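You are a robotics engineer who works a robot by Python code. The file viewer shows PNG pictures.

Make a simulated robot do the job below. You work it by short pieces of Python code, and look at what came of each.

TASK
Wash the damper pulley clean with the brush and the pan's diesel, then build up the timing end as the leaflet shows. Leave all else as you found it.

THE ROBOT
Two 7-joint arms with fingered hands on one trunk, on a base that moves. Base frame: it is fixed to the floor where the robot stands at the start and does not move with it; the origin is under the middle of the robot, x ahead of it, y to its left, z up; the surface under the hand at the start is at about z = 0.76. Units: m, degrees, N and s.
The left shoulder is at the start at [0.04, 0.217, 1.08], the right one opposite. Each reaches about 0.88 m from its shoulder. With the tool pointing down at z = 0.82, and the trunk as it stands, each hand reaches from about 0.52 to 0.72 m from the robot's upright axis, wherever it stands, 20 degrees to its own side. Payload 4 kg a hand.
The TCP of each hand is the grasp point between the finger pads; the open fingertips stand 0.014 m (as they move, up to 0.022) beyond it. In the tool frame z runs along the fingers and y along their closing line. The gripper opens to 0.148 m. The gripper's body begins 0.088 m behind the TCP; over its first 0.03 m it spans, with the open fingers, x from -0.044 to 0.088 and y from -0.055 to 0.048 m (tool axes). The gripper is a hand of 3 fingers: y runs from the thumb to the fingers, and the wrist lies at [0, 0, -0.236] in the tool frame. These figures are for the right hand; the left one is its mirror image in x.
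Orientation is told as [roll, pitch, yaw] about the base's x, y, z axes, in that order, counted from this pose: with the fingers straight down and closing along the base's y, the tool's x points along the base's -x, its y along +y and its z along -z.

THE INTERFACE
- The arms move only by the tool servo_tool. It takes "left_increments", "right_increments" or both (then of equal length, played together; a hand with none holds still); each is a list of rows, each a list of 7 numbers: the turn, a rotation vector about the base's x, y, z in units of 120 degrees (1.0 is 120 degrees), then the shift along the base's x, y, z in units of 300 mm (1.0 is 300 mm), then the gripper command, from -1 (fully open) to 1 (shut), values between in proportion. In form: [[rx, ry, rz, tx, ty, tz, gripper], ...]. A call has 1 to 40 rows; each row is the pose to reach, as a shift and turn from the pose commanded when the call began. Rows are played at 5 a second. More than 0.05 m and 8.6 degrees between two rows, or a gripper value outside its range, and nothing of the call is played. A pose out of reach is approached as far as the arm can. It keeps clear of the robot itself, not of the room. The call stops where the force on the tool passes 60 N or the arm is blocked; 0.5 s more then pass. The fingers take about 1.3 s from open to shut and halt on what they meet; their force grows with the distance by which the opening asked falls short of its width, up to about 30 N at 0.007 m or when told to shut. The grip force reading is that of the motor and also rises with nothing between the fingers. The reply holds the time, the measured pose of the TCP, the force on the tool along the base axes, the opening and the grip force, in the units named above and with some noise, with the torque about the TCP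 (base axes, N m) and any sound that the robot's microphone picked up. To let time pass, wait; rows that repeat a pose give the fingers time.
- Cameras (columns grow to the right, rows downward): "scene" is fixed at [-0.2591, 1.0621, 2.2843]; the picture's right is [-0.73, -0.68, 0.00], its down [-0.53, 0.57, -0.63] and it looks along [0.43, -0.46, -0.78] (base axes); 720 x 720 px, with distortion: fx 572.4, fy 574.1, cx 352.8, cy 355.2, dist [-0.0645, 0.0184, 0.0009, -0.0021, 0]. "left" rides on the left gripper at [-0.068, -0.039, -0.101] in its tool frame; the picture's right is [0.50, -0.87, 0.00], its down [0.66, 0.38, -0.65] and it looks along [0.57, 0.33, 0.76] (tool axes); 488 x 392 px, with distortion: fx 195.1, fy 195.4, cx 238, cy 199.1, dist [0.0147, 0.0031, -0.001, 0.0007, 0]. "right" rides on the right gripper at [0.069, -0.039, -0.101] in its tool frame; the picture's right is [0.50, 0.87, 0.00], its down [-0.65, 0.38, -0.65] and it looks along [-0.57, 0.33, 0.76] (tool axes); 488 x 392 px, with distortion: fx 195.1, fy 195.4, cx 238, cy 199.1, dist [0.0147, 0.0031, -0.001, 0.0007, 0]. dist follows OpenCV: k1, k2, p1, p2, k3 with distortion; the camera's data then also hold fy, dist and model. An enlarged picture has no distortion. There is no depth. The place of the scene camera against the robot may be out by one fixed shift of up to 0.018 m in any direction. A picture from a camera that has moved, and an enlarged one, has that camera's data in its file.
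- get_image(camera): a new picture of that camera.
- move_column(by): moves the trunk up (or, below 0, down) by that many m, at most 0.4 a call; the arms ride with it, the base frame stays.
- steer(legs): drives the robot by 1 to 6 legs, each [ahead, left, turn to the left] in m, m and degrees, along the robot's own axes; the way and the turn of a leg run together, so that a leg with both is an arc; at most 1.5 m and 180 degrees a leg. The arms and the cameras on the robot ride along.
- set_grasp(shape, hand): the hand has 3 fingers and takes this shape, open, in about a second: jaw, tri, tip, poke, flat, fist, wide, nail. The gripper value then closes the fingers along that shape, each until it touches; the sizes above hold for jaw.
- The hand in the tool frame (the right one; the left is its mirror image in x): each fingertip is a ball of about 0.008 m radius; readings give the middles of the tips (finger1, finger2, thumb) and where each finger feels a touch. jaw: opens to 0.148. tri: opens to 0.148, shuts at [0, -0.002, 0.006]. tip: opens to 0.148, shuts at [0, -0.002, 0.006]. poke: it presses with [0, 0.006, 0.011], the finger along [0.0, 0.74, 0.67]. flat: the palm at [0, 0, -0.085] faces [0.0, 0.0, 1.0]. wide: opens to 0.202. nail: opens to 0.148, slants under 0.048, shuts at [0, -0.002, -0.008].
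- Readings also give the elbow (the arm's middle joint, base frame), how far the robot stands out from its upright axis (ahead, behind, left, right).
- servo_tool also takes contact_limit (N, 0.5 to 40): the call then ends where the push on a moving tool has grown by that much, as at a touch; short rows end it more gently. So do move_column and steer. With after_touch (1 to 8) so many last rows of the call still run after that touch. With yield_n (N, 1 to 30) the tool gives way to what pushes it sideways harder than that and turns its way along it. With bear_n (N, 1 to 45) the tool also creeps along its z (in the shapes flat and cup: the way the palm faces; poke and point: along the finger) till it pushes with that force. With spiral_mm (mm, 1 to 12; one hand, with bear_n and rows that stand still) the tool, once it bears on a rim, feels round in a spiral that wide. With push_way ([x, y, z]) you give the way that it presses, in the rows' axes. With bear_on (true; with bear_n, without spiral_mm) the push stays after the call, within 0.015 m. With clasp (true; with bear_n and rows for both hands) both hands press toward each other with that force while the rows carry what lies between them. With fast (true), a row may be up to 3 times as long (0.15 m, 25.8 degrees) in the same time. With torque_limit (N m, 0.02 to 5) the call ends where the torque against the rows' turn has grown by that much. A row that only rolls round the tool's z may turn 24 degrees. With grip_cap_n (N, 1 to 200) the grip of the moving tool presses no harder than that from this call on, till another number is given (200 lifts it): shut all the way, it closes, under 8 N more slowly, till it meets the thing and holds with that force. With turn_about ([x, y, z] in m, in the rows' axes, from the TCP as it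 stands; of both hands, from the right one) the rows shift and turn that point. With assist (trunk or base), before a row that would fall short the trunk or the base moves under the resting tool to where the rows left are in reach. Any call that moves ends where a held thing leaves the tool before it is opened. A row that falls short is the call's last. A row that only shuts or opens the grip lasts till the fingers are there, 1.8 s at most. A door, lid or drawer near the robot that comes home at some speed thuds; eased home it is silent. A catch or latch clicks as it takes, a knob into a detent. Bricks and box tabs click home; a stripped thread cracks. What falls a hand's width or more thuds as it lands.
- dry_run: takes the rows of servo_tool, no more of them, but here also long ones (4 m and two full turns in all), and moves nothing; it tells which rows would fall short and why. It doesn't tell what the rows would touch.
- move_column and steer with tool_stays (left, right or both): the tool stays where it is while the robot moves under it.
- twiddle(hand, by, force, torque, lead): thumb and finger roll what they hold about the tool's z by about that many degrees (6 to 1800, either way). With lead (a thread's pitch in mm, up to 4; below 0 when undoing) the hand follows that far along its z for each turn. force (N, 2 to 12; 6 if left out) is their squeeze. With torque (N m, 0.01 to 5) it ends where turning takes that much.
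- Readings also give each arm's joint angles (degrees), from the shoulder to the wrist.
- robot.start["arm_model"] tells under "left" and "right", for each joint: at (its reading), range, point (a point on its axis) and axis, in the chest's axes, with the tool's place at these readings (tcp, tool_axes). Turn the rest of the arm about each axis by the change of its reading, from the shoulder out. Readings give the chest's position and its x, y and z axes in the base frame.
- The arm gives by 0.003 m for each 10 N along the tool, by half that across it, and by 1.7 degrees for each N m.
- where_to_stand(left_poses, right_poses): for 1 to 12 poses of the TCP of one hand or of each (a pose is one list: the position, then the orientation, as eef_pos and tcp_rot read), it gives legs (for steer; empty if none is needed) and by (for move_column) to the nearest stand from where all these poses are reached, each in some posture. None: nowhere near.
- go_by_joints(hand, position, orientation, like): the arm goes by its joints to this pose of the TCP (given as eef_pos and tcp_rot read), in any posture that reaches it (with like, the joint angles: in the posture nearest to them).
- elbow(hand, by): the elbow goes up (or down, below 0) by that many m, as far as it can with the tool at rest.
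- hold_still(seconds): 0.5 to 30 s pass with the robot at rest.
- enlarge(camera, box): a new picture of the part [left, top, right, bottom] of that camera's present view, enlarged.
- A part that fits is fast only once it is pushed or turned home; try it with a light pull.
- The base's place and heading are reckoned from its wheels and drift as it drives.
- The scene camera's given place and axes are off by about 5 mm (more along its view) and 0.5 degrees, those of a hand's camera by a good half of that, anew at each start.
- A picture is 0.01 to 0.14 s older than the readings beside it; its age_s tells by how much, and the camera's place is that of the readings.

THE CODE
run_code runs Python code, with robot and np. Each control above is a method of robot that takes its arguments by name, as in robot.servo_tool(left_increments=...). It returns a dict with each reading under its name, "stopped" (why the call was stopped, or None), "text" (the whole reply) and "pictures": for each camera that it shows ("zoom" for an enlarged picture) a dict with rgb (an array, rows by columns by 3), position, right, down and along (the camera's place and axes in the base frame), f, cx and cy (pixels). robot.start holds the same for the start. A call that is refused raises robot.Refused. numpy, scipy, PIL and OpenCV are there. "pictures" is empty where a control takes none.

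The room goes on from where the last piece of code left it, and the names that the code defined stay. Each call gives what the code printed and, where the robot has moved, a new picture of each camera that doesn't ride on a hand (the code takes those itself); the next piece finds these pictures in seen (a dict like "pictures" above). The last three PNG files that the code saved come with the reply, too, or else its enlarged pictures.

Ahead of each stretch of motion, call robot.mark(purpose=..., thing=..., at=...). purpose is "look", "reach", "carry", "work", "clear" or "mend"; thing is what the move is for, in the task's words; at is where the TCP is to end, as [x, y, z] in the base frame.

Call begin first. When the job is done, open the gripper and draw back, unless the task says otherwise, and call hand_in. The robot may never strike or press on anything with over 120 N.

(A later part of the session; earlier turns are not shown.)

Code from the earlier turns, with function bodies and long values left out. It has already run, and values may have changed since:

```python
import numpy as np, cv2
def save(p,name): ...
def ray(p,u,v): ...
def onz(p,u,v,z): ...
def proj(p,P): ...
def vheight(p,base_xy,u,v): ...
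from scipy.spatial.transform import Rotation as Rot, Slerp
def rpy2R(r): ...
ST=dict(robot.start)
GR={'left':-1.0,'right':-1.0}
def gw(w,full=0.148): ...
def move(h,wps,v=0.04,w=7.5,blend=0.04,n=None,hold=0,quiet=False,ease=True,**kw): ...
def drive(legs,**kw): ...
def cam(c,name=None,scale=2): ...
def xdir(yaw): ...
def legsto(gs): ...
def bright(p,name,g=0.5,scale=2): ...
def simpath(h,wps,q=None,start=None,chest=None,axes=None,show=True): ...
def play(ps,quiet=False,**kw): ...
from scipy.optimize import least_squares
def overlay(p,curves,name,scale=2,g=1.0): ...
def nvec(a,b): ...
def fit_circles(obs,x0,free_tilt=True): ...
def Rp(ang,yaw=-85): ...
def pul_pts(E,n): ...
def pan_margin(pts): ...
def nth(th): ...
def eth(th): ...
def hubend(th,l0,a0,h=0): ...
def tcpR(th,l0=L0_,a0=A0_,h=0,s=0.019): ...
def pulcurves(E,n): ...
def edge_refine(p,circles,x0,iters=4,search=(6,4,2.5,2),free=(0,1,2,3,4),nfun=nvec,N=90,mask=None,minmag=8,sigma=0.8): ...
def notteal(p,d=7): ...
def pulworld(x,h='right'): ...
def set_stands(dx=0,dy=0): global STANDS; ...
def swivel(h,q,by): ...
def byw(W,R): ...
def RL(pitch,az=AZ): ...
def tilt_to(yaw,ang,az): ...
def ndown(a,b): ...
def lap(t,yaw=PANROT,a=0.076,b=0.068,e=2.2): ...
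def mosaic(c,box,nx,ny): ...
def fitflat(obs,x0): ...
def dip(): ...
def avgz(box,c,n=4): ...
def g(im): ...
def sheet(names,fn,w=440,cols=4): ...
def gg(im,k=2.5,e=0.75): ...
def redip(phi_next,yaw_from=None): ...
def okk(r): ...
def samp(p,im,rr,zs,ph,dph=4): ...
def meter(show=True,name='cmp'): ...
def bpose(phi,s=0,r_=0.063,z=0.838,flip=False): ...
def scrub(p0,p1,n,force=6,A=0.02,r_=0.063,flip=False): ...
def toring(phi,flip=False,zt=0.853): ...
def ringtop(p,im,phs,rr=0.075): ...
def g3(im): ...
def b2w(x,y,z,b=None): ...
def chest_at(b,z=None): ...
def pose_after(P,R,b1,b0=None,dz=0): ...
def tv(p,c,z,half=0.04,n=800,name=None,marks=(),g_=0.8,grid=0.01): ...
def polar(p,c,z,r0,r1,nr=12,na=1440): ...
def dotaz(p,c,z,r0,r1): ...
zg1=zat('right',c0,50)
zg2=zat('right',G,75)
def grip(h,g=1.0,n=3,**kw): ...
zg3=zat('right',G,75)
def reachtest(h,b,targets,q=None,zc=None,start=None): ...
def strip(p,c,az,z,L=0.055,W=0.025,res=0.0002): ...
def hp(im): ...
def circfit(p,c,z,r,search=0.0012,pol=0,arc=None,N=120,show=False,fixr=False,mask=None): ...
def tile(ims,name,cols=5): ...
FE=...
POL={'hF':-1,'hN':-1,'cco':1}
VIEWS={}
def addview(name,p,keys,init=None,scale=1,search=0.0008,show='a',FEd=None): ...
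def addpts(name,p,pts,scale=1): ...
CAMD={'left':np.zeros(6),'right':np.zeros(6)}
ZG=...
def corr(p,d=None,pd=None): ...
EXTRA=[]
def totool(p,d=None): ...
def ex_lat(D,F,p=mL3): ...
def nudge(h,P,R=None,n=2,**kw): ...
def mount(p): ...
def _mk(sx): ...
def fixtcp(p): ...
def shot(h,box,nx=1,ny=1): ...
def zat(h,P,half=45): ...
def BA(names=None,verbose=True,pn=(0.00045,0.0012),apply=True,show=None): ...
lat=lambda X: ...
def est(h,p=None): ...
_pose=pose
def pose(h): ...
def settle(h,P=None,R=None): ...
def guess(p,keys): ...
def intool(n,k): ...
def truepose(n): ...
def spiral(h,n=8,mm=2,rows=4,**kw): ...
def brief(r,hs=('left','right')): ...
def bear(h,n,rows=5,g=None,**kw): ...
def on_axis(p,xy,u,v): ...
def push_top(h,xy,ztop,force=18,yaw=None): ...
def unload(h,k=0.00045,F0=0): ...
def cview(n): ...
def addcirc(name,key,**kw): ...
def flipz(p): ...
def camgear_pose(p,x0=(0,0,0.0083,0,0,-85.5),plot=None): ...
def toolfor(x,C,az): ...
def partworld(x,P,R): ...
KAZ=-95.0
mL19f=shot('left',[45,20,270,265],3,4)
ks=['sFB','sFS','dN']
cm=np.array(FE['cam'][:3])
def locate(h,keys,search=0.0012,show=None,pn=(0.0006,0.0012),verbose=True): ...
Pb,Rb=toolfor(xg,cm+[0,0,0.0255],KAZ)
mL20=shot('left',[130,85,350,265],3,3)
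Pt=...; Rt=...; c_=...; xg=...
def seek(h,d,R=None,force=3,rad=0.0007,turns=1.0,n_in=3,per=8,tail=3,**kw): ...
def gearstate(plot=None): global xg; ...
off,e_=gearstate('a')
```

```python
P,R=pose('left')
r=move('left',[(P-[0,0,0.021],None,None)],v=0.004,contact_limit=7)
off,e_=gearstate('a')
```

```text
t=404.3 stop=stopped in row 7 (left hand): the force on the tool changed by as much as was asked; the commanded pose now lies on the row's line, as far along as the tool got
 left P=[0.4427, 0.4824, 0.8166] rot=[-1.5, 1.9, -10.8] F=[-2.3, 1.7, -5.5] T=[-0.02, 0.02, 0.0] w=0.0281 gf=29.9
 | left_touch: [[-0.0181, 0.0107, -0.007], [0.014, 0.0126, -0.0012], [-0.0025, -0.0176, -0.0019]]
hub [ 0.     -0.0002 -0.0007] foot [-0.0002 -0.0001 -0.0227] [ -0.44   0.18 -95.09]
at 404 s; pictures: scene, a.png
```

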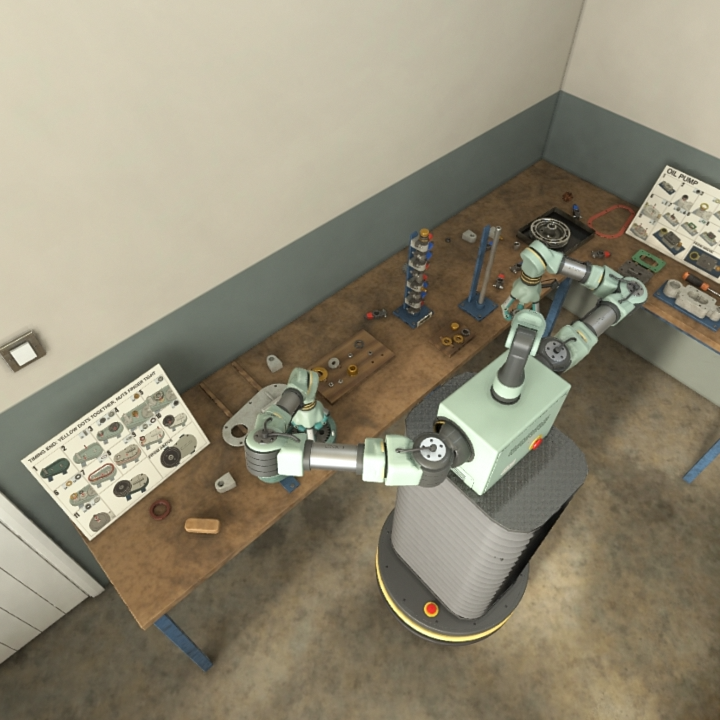

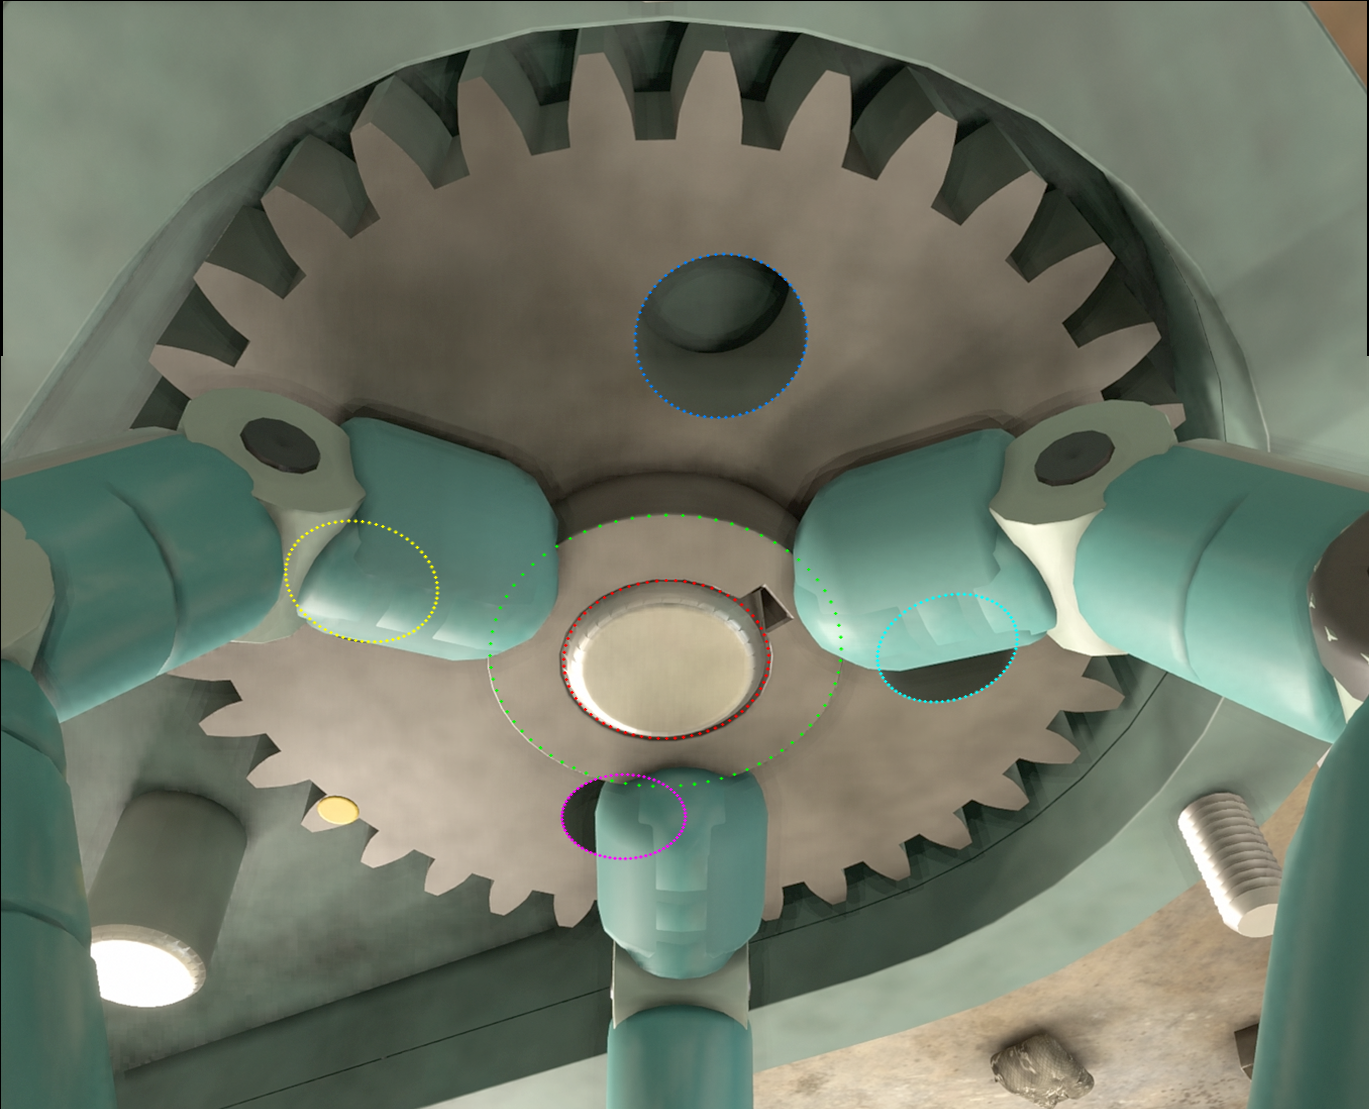

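```python
r=bear('left',16,4,push_way=[0,0,-1]); off,e_=gearstate()
P,R=pose('left'); unload('left',F0=-8); P=pose('left')[0]; Rw=rpy2R([0,0,-11])
robot.mark(purpose="clear",thing="cam gear",at=np.round(P+[0,0,0.06],3).tolist())
r=play({'left':[(P+[0,0,0.004],R,gw(0.043)),(P+[0,0,0.006],R,gw(0.043)),(P+[0,0,0.008],R,gw(0.043)),(P+[0,0,0.016],R,gw(0.043)),(P+[0,0,0.035],Rw,gw(0.043)),(P+[0,0,0.06],Rw,gw(0.046)),(P+[0,0,0.075],Rw,gw(0.046))]})
pl=cam('left','a',2)
```

```text
t=405.3 stop=None
 left P=[0.4442, 0.4812, 0.8162] rot=[-1.4, 1.7, -10.6] F=[-1.1, 2.7, 6.8] T=[0.05, -0.01, 0.04] w=0.0295 gf=30.5
 | left_mean force: [-0.47, 2.41, 2.99]
 | left_touch: [[-0.0179, 0.011, -0.0071], [0.0143, 0.0126, -0.0016], [-0.0026, -0.0174, -0.0027]]
hub [-0.     -0.0002 -0.0008] foot [-0.0002 -0.0001 -0.0228] [ -0.49   0.2  -95.09]
t=407.6 stop=None
 left P=[0.4426, 0.4797, 0.8846] rot=[0.0, 0.2, -11.3] F=[0.0, 0.2, 0.5] T=[-0.02, -0.02, -0.01] w=0.0475 gf=0.0
at 408 s; pictures: scene, a.png
```

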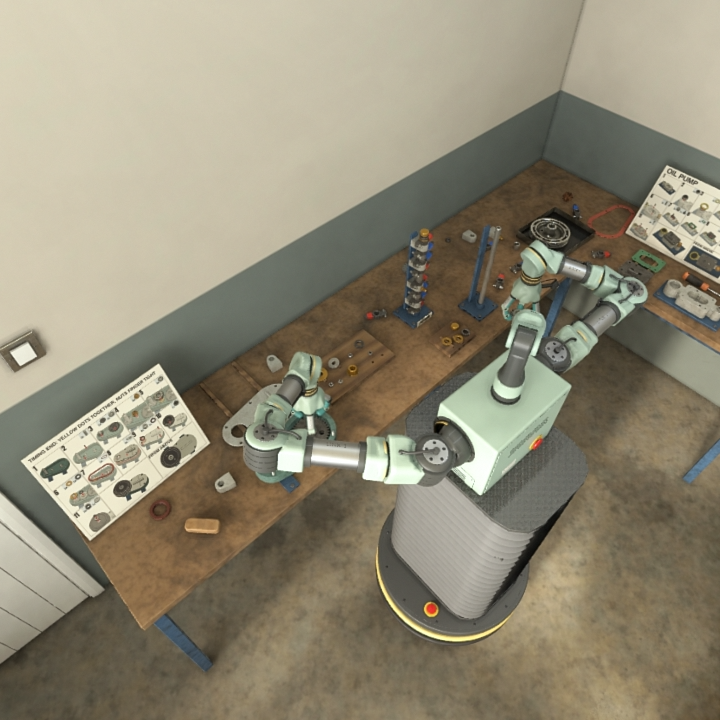

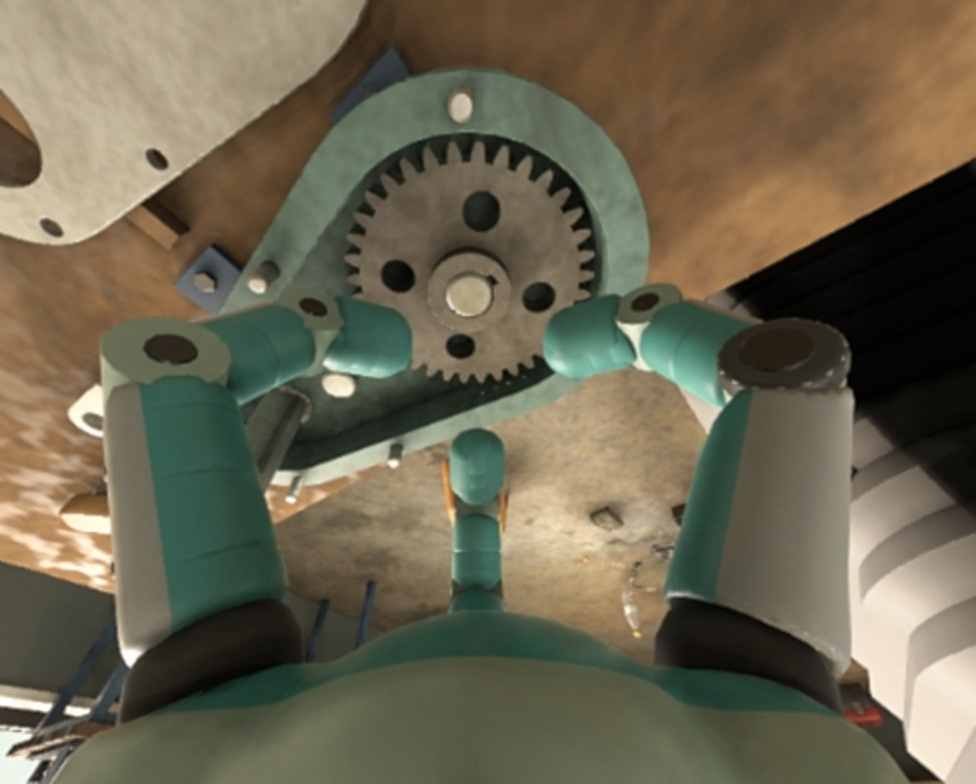

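```python
set_stands(0,0); bB=(-0.015,0.50,0.0)
H0=ST['robot x, y, heading'][2]; settle('left'); P,R=pose('left')
LW=[(b2w(0.44,0.30,0.96),None,None),(b2w(0.33,0.43,0.98),[0,0,H0+10],None)]
qL=simpath('left',LW)
# crank gear in the right hand
zgR=shot('right',[175,125,305,230],2,2); q=flipz(zgR)
for z_ in (0.002,0.004,0.006): print(z_,circfit(q,onz(q,*(np.array(zgR['rgb'].shape[1::-1])*[0.48,0.62]),z_),z_,0.0186,0.003,mask=notteal(zgR)))
tv(q,[0,0],0.004,name='a')
legs=legsto([bB]); print(legs)
reachtest('right',bB,[('crank',(0.4555,0.6314,0.84),60),('bush',(0.521,0.209,0.79),40),('post',(0.4516,0.5702,0.83),40)])
```

```text
left q [ 130.   85. -117.  123. -122.  122.  -84.] elbow [0.139 0.841 1.168] err 0.0000 clear (0.48, [0.51, 0.43, 1.0], (0.55, -0.135))
0.002 (array([0.00319691, 0.00158432, 0.002     ]), np.float64(0.0187359618977523), 0.51)
0.004 (array([0.00175318, 0.00072825, 0.004     ]), np.float64(0.018357103463792407), 0.53)
0.006 (array([ 3.20492067e-04, -7.57242681e-05,  6.00000000e-03]), np.float64(0.01798472177549122), 0.53)
[[0.0010730069667337202, 0.21896018138075699, 7.3]]
  crank      q [  85.   -8.  -96.   71. -123.  100.   79.] elbow [0.38 0.37 1.11] err 0.000 clr 0.197
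  bush       q [  82.   44.  -98.   85. -121.   90.   65.] elbow [0.3  0.05 1.1 ] err 0.000 clr 0.185
  post       q [  83.    2.  -95.   84. -127.  101.  101.] elbow [0.38 0.3  1.1 ] err 0.000 clr 0.192
at 408 s; pictures: a.png
```

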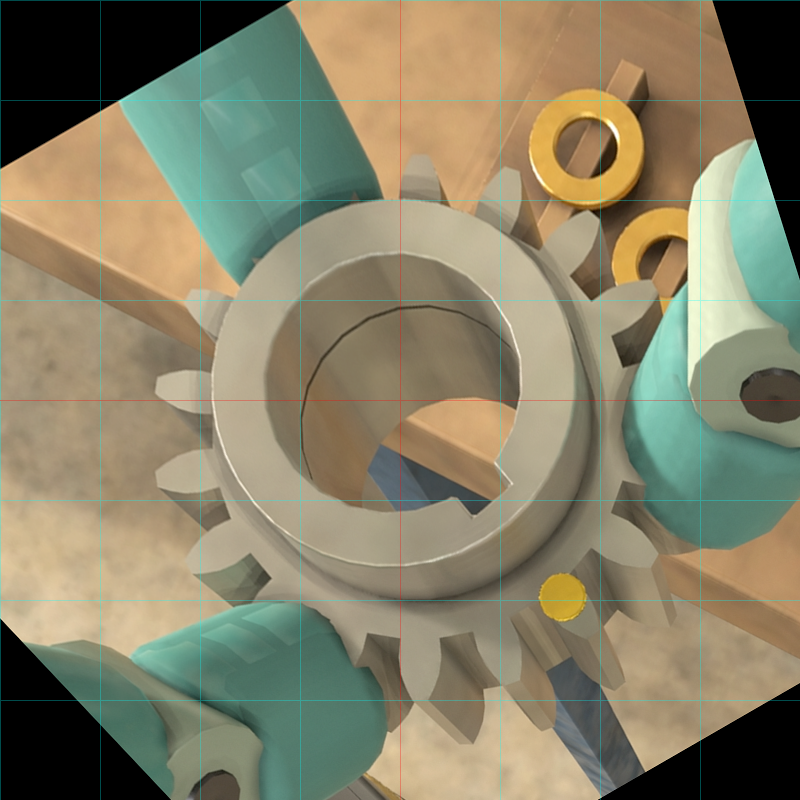

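```python
_=BA(verbose=False); c1=cview('L1')
cm=np.array(FE['cam'][:3]); idl=np.array(FE['idl'][:3]); AX=(idl-cm)[:2]; print('cam-idler',np.linalg.norm(AX)); mid=(np.array(FE['sFS'][:2])+FE['sNS'][:2])/2; AX=(mid-cm[:2])/np.linalg.norm(mid-cm[:2]); AXAZ=np.degrees(np.arctan2(AX[1],AX[0]))
ck=cm[:2]+0.147*AX; u=np.ravel(proj(VIEWS['L1']['p'],VIEWS['L1']['obs']['crk'][0])); Xk=vheight(c1,ck,*u); print('axis az',AXAZ,'crank',ck,Xk)
FE['crk']=[*ck,Xk[2],0.005]
zs_=vheight(c1,ck,308/1.2,611/1.2)[2]; cs_=circfit(c1,ck,zs_,0.0115,0.001); print('shoulder',zs_,cs_)
print('key top',vheight(c1,ck-0.0138*AX,442/1.2,620/1.2),'collar',vheight(c1,ck,436/1.2,465/1.2))
c15=cview('L15'); print('cam tips r',[np.linalg.norm((onz(c15,u,v,FE['cgh'][2]-0.008)-FE['cgh'][:3])[:2]).round(4) for u,v in[(641,57),(728,58),(267,433),(1095,440)]])
for k in FE:
    if k in('cam','idl','crk','sFS','sNS','sFB','sNB','hF','hN'): d=np.array(FE[k][:2])-ck; print(k,round(d@AX,4),round(d@[AX[1],-AX[0]],4),round(FE[k][2],4))
CAMD['right']=np.array([0.0032,-0.0008,-0.0041,0,0,0])
robot.mark(purpose="clear",thing="cam gear",at=np.round(LW[-1][0],3).tolist())
r=move('left',LW,quiet=True)
robot.mark(purpose="carry",thing="crank gear",at=[0.457,0.63,0.91])
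r=drive(legs)
```

```text
cam-idler 0.08679310769268138
axis az 84.8673237423811 crank [0.4567099  0.63005477] [0.45675164 0.63013266 0.90103169]
shoulder 0.8785584481981312 (array([0.45572886, 0.6302529 , 0.87855845]), np.float64(0.011354231352563006), 0.67)
key top [0.45547144 0.61629912 0.86168783] collar [0.45699691 0.63058297 0.80005349]
cam tips r [np.float64(0.0571), np.float64(0.0571), np.float64(0.0569), np.float64(0.0571)]
sFS 0.0222 0.038 0.8436
sNS 0.022 -0.038 0.8436
crk 0.0 0.0 0.901
idl -0.0602 0.0003 0.8272
cam -0.147 -0.0 0.8259
hF -0.086 0.0596 0.8276
hN -0.0515 -0.0535 0.8276
sFB -0.1866 0.0567 0.8436
sNB -0.1868 -0.0563 0.8436
t=412.0 stop=None
 left P=[0.3198, 0.9387, 0.9808] rot=[0.0, -0.2, 9.4] F=[-0.1, 0.3, 0.1] T=[-0.03, 0.0, -0.04] w=0.0475 gf=0.0
 right P=[0.2508, 0.057, 0.9702] rot=[0.3, -0.1, 28.8] F=[-0.3, 0.3, -2.1] T=[-0.03, -0.03, -0.05] w=0.0479 gf=17.9
 | right_touch: [[0.0237, 0.0166, 0.0084], [-0.0246, 0.0174, 0.008], [0.0001, -0.0253, 0.0053]]
 base [-0.0113, 0.5089, -0.8] chest [-0.0105, 0.5068, 1.1401] out [0.429, 0.276, 0.648, 0.649]
at 412 s; pictures: scene
```

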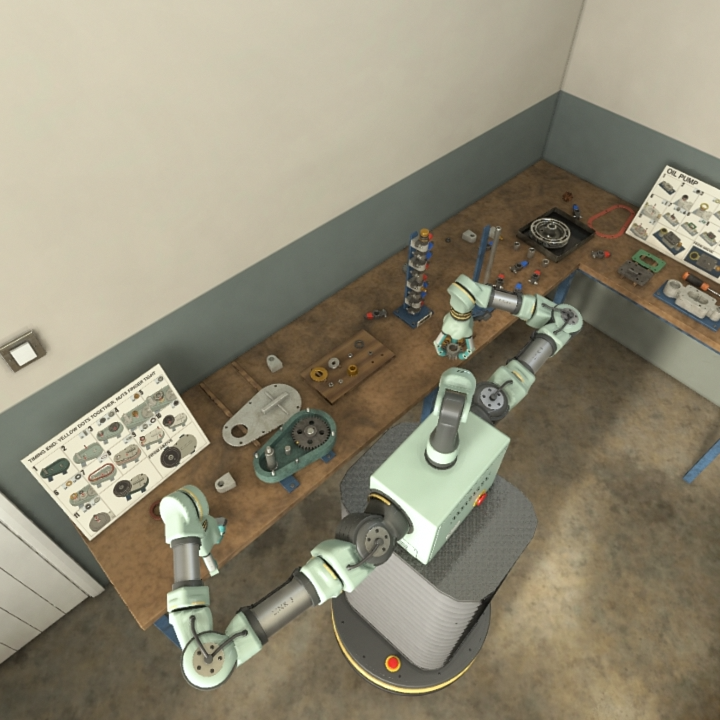

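```python
def fitpart(q,circ,x0,free=(0,1,2,3,4,5),steps=(14,9,5,3,2.5),plot=None,mask=None,N=60,minmag=2.5,prior=None,scale=1):
    """circ: (x,y,z,r[,arc centre, half arc]) in the part's frame; x = position, euler xyz (deg)"""
    mk=notteal(q,9) if mask is None else mask; x=np.array(x0,float); free=list(free); im=cv2.GaussianBlur(np.asarray(q['rgb']).astype(np.float32),(0,0),0.9)
    CL=np.array([c[:3] for c in circ]); RR=np.array([c[3] for c in circ])
    def pts_(x,j,N=N):
        c=circ[j]; an=np.linspace(0,360,N,endpoint=False) if len(c)<5 else np.linspace(c[4]-c[5],c[4]+c[5],max(6,int(N*c[5]/180)))
        R=Rot.from_euler('xyz',x[3:6],degrees=True).as_matrix(); a_=np.radians(an)
        f=lambda a_:x[:3]+(CL[j]+c[3]*np.c_[np.cos(a_),np.sin(a_),0*a_])@R.T
        return f(a_),f(a_+0.01)
    for s in steps:
        ob=[]; ss=np.arange(-s-1,s+1.01,0.25)
        for j in range(len(circ)):
            A,B=pts_(x,j); uv=proj(q,A); t=proj(q,B)-uv; nr=np.c_[t[:,1],-t[:,0]]; nr/=np.linalg.norm(nr,axis=1)[:,None]
            for k in range(len(uv)):
                u,v=uv[k]
                if not(s+4<u<im.shape[1]-s-4 and s+4<v<im.shape[0]-s-4) or not mk[int(v),int(u)]: continue
                pt=(uv[k]+ss[:,None]*nr[k]).astype(np.float32); pr=cv2.remap(im,pt[None,:,0].copy(),pt[None,:,1].copy(),cv2.INTER_LINEAR)[0]
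                g_=np.linalg.norm(pr[4:]-pr[:-4],axis=1); i=np.argmax(g_*np.exp(-0.5*(ss[2:-2]/s)**2))
                if g_[i]>minmag and pr.sum(1).min()>0: ob.append((j,*ray(q,*(uv[k]+ss[2:-2][i]*nr[k]))))
        J=np.array([o[0] for o in ob]);O=np.array([o[1] for o in ob]);D=np.array([o[2] for o in ob])
        def res(y,pr_=True):
            z_=x.copy(); z_[free]=y; R=Rot.from_euler('xyz',z_[3:6],degrees=True).as_matrix(); n=R[:,2]; C=z_[:3]+CL[J]@R.T; X=O+D*(((C-O)@n)/(D@n))[:,None]; e=np.linalg.norm(X-C,axis=1)-RR[J]
            return e if prior is None or not pr_ else np.r_[e,0.0001*(z_-np.array(x0))/np.array(prior)]
        x[free]=least_squares(res,x[free],loss='cauchy',f_scale=0.0002,x_scale=np.array([1e-3]*3+[1,1,1])[free]).x
    if plot: overlay(q,[pts_(x,j,90)[0] for j in range(len(circ))],plot,scale=scale,g=0.7)
    e=np.abs(res(x[free],False)); return x,'n %d med %.2f mm, good %.2f'%(len(ob),1e3*np.median(e),(e<0.0002).mean())
zgR=shot('right',[175,125,305,230],2,2); q=flipz(zgR); save(zgR,'b.png')
CRG=[(0,0,0,0.0186),(0,0,0,0.0130),(0,0,-0.008,0.0130,180,60),(0,0,-0.022,0.0130,180,45),(0.0232,0,-0.0075,0.0024)]
xk,info=fitpart(q,CRG,[-0.0005,0.0005,0.0068,0,0,-140],plot='a'); print(xk.round(4),info,ST['right_fingertips'])
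```

```text
[-7.000000e-04  4.000000e-04  6.900000e-03  1.306600e+00  1.104600e+00
 -1.394376e+02] n 203 med 0.11 mm, good 0.68 [[0.0264, 0.0157, 0.004], [-0.0262, 0.016, 0.0053], [0.0004, -0.0279, 0.0043]]
at 412 s; pictures: b.png, a.png
```

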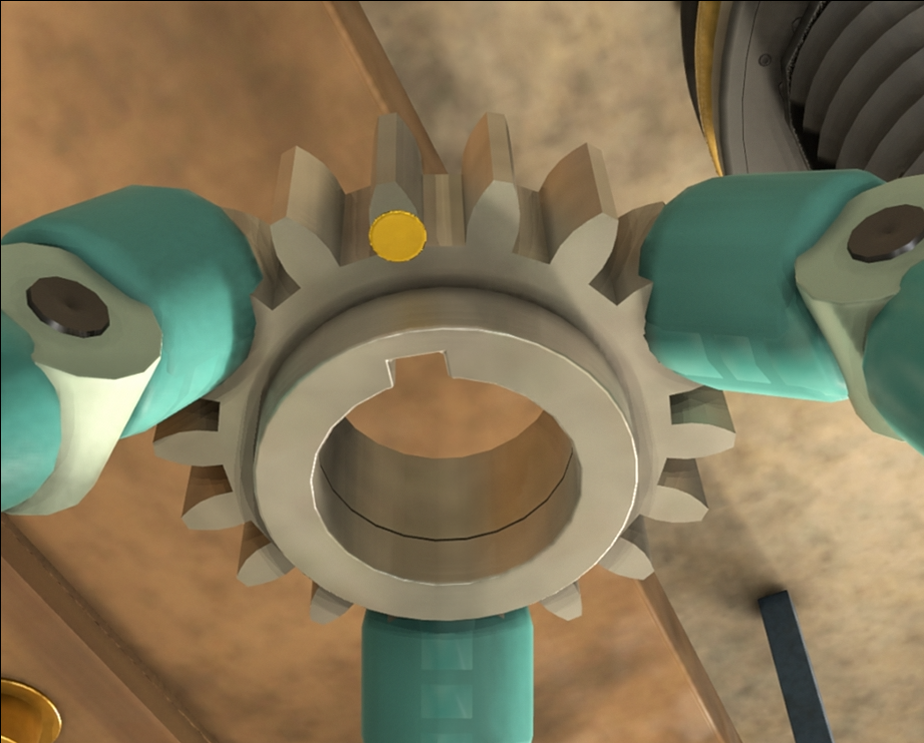

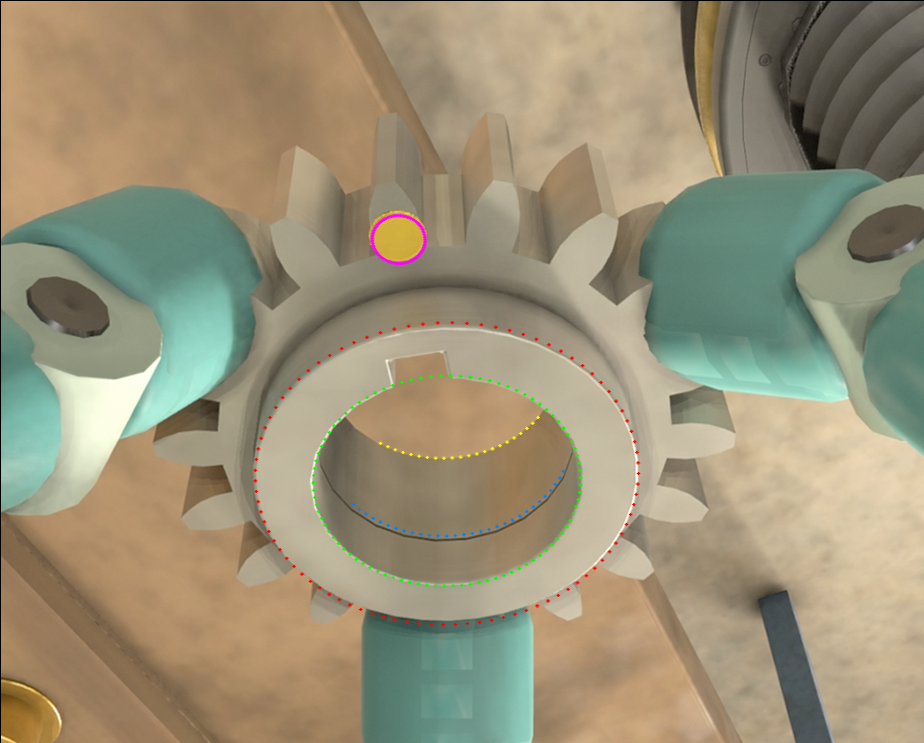

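```python
POLY={}
for nm,p in(('zg1',zg1),('zg2',zg2),('zg3',zg3)):
    c=corr(p); zt_=0.7824; g0=np.array([0.6445,-0.9275])
    h_=circfit(c,g0,zt_,0.0186,0.003,mask=notteal(p),arc=(-100,150)); b_=circfit(c,h_[0],zt_,0.013,0.0006)
    az=dotaz(c,h_[0],zt_-0.0077,0.02,0.029)[0]; d_=circfit(c,h_[0]+0.024*xdir(az),zt_-0.0077,0.0024,0.0012)
    tipsr=[]
    an,im=polar(c,h_[0],zt_-0.008,0.0275,0.032,46,1440); 
    print(nm,'hub',h_[0].round(4),round(h_[1],5),h_[2],'bore',b_[0].round(4),round(b_[1],5),b_[2],'dot az',az,'r',np.linalg.norm((d_[0]-h_[0])[:2]).round(5),round(d_[1],5),d_[2])
c=corr(zg3); tile([tv(c,h_[0],zt_-dz,half=0.033,n=560,marks=[(*h_[0][:2],r_) for r_ in rs],grid=None) for dz,rs in((0.008,(0.013,0.0186,0.030)),(0.0085,(0.013,)),(0.022,(0.013,0.03)))],'a',3)
```

```text
zg1 hub [ 0.6462 -0.9269  0.7824] 0.01853 1.0 bore [ 0.6462 -0.9268  0.7824] 0.01309 0.94 dot az -95.1 r 0.02418 0.00256 0.9
zg2 hub [ 0.646  -0.9268  0.7824] 0.01848 0.97 bore [ 0.6459 -0.9268  0.7824] 0.01294 0.94 dot az -95.0 r 0.02355 0.00255 0.91
zg3 hub [ 0.6458 -0.9264  0.7824] 0.0187 0.89 bore [ 0.6457 -0.9264  0.7824] 0.0131 0.94 dot az -95.7 r 0.0238 0.00255 0.97
at 412 s; pictures: a.png
```

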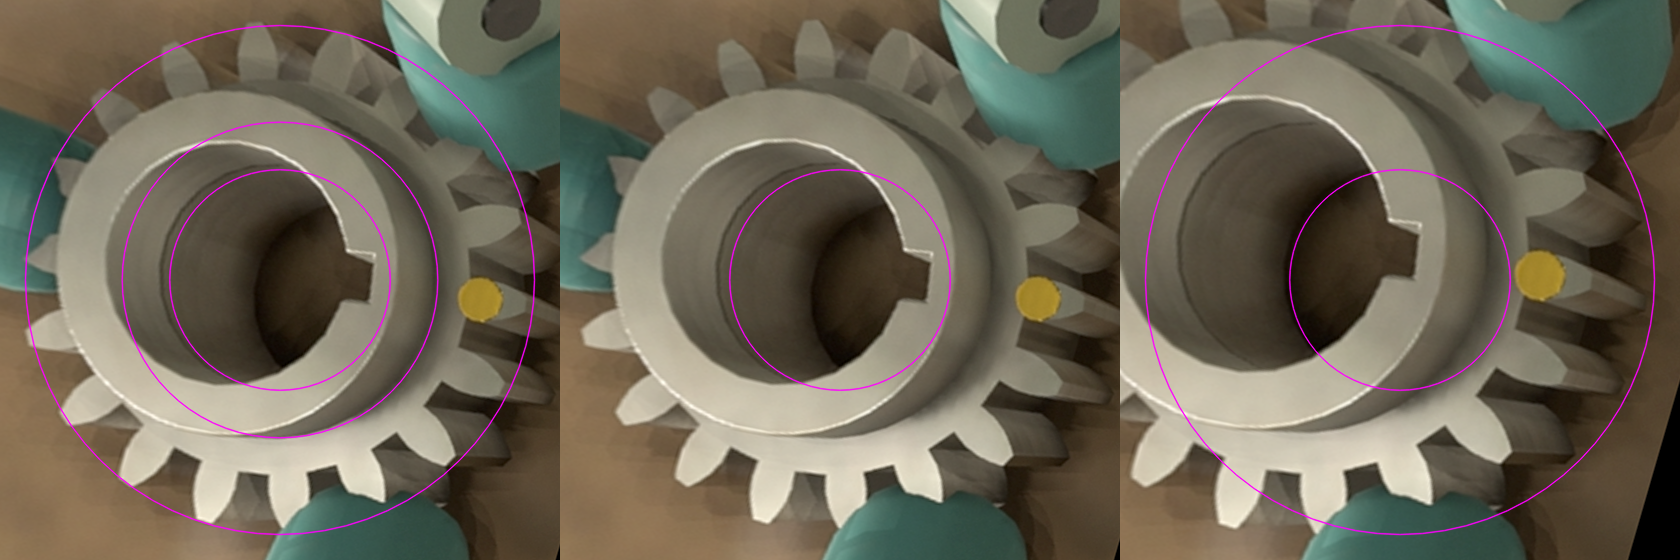

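```python
CRG=[(0,0,0,0.0186),(0,0,0,0.01305),(0,0,-0.0071,0.0130,170,60),(0,0,-0.0217,0.0130,170,45),(0.0244,0,-0.0066,0.00255),(0,0,-0.007,0.0186,-10,50)]
x3,info=fitpart(flipz(zg3),CRG,[0,0.0005,0.0068,0,0,-139.5],steps=(10,6,4,2.5,2),plot='b',scale=2); print(x3.round(4).tolist(),info)
xk,info=fitpart(q,CRG,[-0.0005,0.0005,0.0068,0,0,-140],plot='a'); print(xk.round(4).tolist(),info)
```

```text
[-0.0002, -0.0001, 0.0064, 0.7744, 1.0702, -139.8146] n 223 med 0.06 mm, good 0.88
[-0.0001, 0.0008, 0.0061, 1.224, 0.3339, -139.7184] n 219 med 0.04 mm, good 0.95
at 412 s; pictures: b.png, a.png
```

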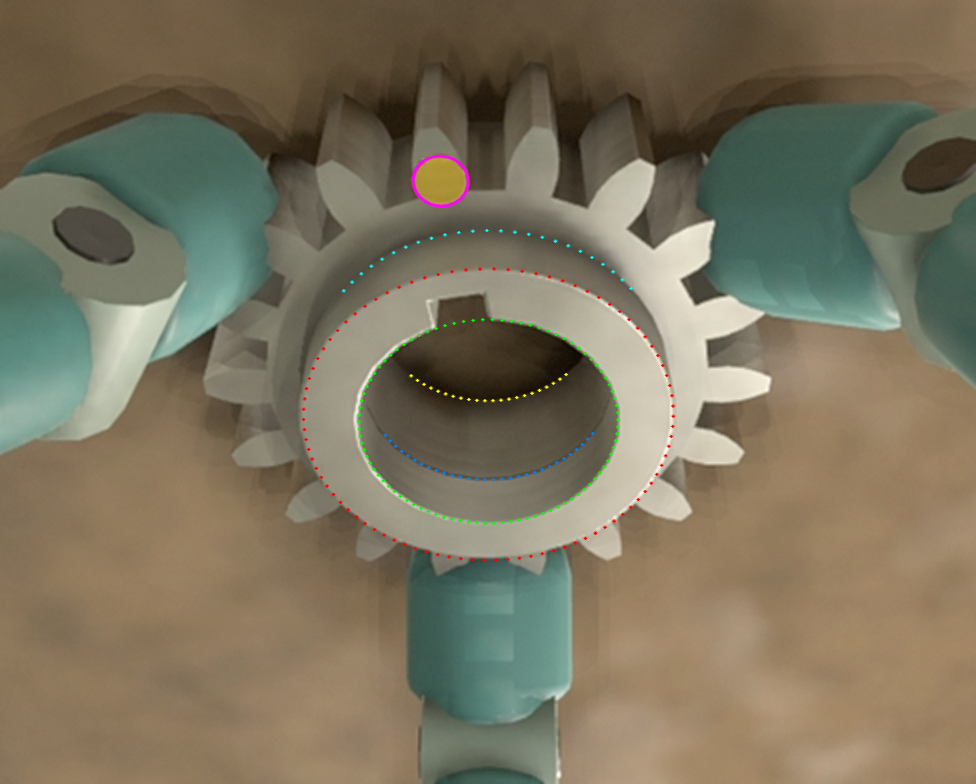

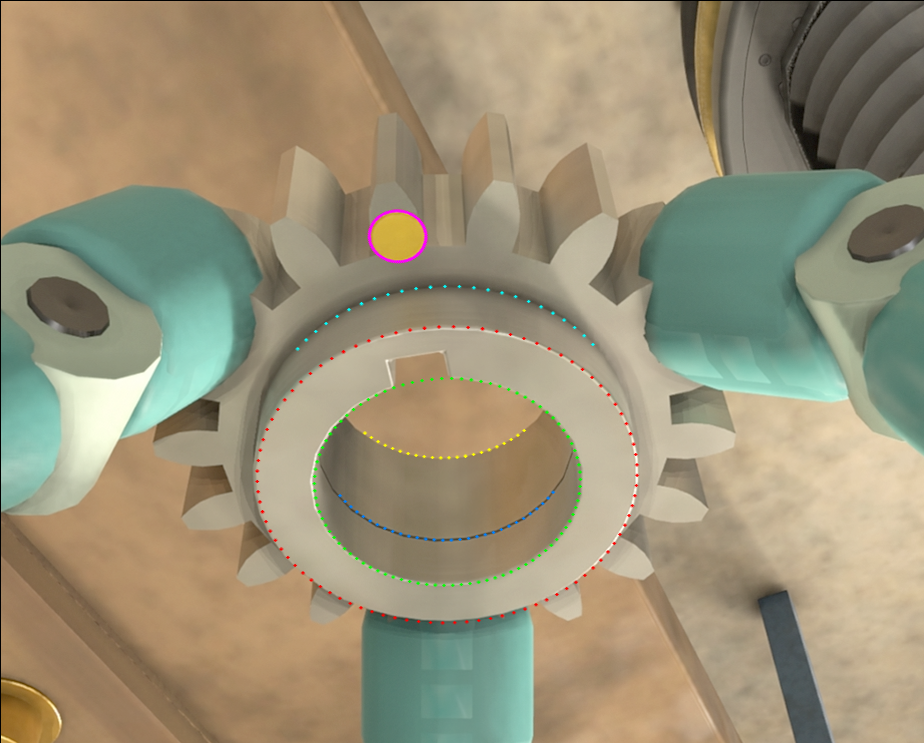

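```python
xk[3:5]-=x3[3:5]*0.8
def shiftFE(dx,dy,dth,about):
    global AXAZ
    Rz=Rot.from_euler('z',dth,degrees=True).as_matrix()[:2,:2]; about=np.array(about[:2])
    for k in FE: FE[k][:2]=list(Rz@(np.array(FE[k][:2])-about)+about+[dx,dy])
    AXAZ+=dth
def coarse(c,keys,rng_=0.025,res=0.0003,ths=np.arange(-4,4.1,0.5)):
    n=int(2*(rng_+0.02)/res)//2*2; half=n*res/2; about=np.mean([FE[k][:2] for k in keys],0); maps={}
    for k in keys:
        im=tv(c,FE[k][:2],FE[k][2],half=half,n=n,grid=None).astype(np.float32); ok=cv2.erode(((im.sum(2)>0)&notteal(dict(rgb=im),3) if False else (im.sum(2)>0)).astype(np.uint8),np.ones((7,7)))
        g_=cv2.GaussianBlur(im.mean(2),(0,0),1.0); gx=cv2.Sobel(g_,cv2.CV_32F,1,0); gy=cv2.Sobel(g_,cv2.CV_32F,0,1); m=gx**2+gy**2+200
        a2,b2=(gx**2-gy**2)/m*ok,2*gx*gy/m*ok; rp=FE[k][3]/res; s=int(rp+4); Y,X=np.mgrid[-s:s+1,-s:s+1]; rr=np.hypot(X,Y)+1e-6; w=np.exp(-0.5*((rr-rp)/1.0)**2); w/=w.sum()
        maps[k]=np.clip(cv2.filter2D(a2,-1,(w*(X**2-Y**2)/rr**2).astype(np.float32))+cv2.filter2D(b2,-1,(w*2*X*Y/rr**2).astype(np.float32)),0,None)**2
        maps[k]=cv2.dilate(maps[k],np.ones((5,5)))
    best=(-1,)
    for th in ths:
        Rz=Rot.from_euler('z',th,degrees=True).as_matrix()[:2,:2]; S=0
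        for k in keys:
            d=Rz@(np.array(FE[k][:2])-about)+about-FE[k][:2]; S=S+cv2.warpAffine(maps[k],np.float32([[1,0,d[1]/res],[0,1,d[0]/res]]),(n,n))
        S=cv2.GaussianBlur(S,(0,0),1.5); i,j=np.unravel_index(S.argmax(),S.shape)
        if S[i,j]>best[0]: best=(float(S[i,j]),half-(i+.5)*res,half-(j+.5)*res,th)
    return best,about
def reloc(h,keys,box=(60,0,430,250),nx=4,ny=3,show='a',ini=True):
    m=shot(h,list(box),nx,ny); c=corr(m)
    if ini:
        b,about=coarse(c,keys); print('coarse',np.round(b,4)); shiftFE(*b[1:],about)
    ob=[]; ims=[]
    for k in keys:
        X=np.array(FE[k][:3])
        try: c2,r2,q_=circfit(c,X,X[2],FE[k][3],0.0012,POL.get(k,0))
        except Exception: print(k,'no rim'); continue
        im=tv(c,c2,X[2],half=max(r2*1.7,0.007),n=250,marks=[(*c2[:2],r2)],grid=None); cv2.putText(im,'%s %.2f'%(k,q_),(3,16),0,0.55,(255,255,0),2); ims.append(im)
        if q_>=0.55 and abs(r2-FE[k][3])<0.0005: ob.append((k,np.ravel(proj(c,c2))))
    about=np.mean([FE[k][:2] for k,u in ob],0)
    def res(x):
        Rz=Rot.from_euler('z',x[2]).as_matrix()[:2,:2]; cc=corr(m,pd=np.r_[0,0,x[3],x[4],x[5],0])
        return np.r_[np.ravel([np.ravel(proj(cc,np.r_[Rz@(np.array(FE[k][:2])-about)+about+x[:2],FE[k][2]]))-u for k,u in ob])/0.8,x[3]/0.0015,x[4:]/0.003]
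    s=least_squares(res,np.zeros(6),loss='soft_l1',f_scale=2,x_scale=1e-3); x=s.x; shiftFE(x[0],x[1],np.degrees(x[2]),about)
    print('fine mm',(x[[0,1,3]]*1e3).round(2),'deg',np.degrees(x[[2,4,5]]).round(2),'res px',dict(zip([k for k,u in ob],(s.fun[:-3].reshape(-1,2)*0.8).round(1).tolist())))
    P,R=m['tcp']; settle(h,P+[0,0,x[3]],Rot.from_rotvec([x[4],x[5],0]).as_matrix()@R)
    if show: tile(ims,show,6)
    return m
FE_A={k:list(v) for k,v in FE.items()}; AXAZ_A=AXAZ
settle('right'); P,R=pose('right'); ck=np.array(FE['crk'][:3]); Pa,Ra=toolfor(xk,ck+[0,0,0.052],AXAZ-180)
r=move('right',[((0.42,0.35,0.975),None,None),(Pa+[0,0,0.01],Ra,None),(Pa,None,None)],blend=0.06,hold=1)
pr=cam('right','b',2)
```

```text
t=416.9 stop=None
 right P=[0.4568, 0.6284, 0.9475] rot=[0.6, -0.2, 44.5] F=[-0.5, 0.5, -2.5] T=[0.0, 0.01, 0.01] w=0.0479 gf=17.5
 | right_touch: [[0.0239, 0.016, 0.0073], [-0.0236, 0.0156, 0.0077], [-0.0002, -0.0258, 0.0042]]
at 417 s; pictures: scene, b.png
```

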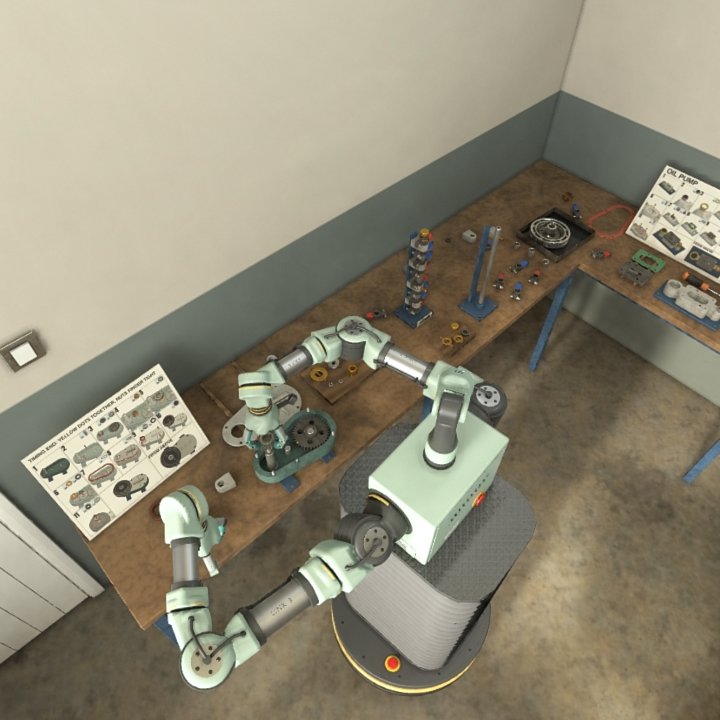

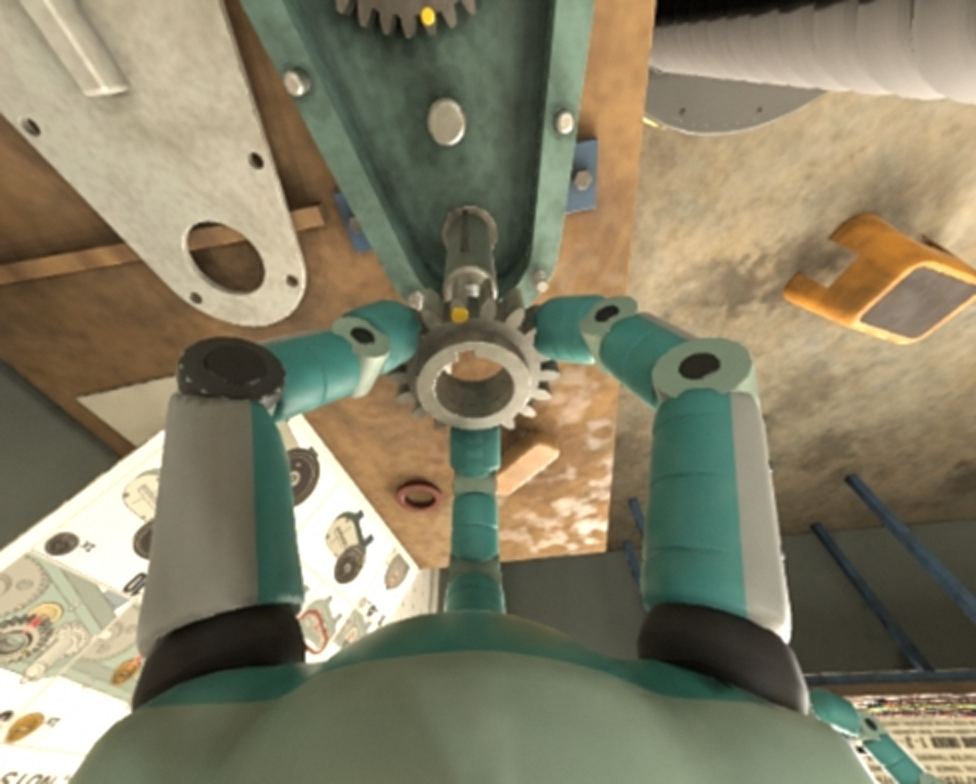

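```python
FE['dF'][3]=FE['dN'][3]=0.0027
mR1=reloc('right',['dF','dN','idl','sFS','sNS'],box=(125,0,305,175),nx=3,ny=3); bright(mR1,'b',0.8,1)
print(FE['crk'],AXAZ,pose('right')[0])
```

```text
coarse [ 2.471   0.0026 -0.0034 -0.5   ]
fine mm [-0.12 -0.57 -0.45] deg [ 0.16 -0.01 -0.05] res px {'dN': [-0.1, 0.6], 'sFS': [-1.0, 0.1], 'sNS': [1.2, -0.9]}
[np.float64(0.4594051557887192), np.float64(0.6260709239508047), np.float64(0.9010316912054875), 0.005] 84.5260287933845 [0.45737974 0.625961   0.94619157]
at 417 s; pictures: a.png, b.png
```

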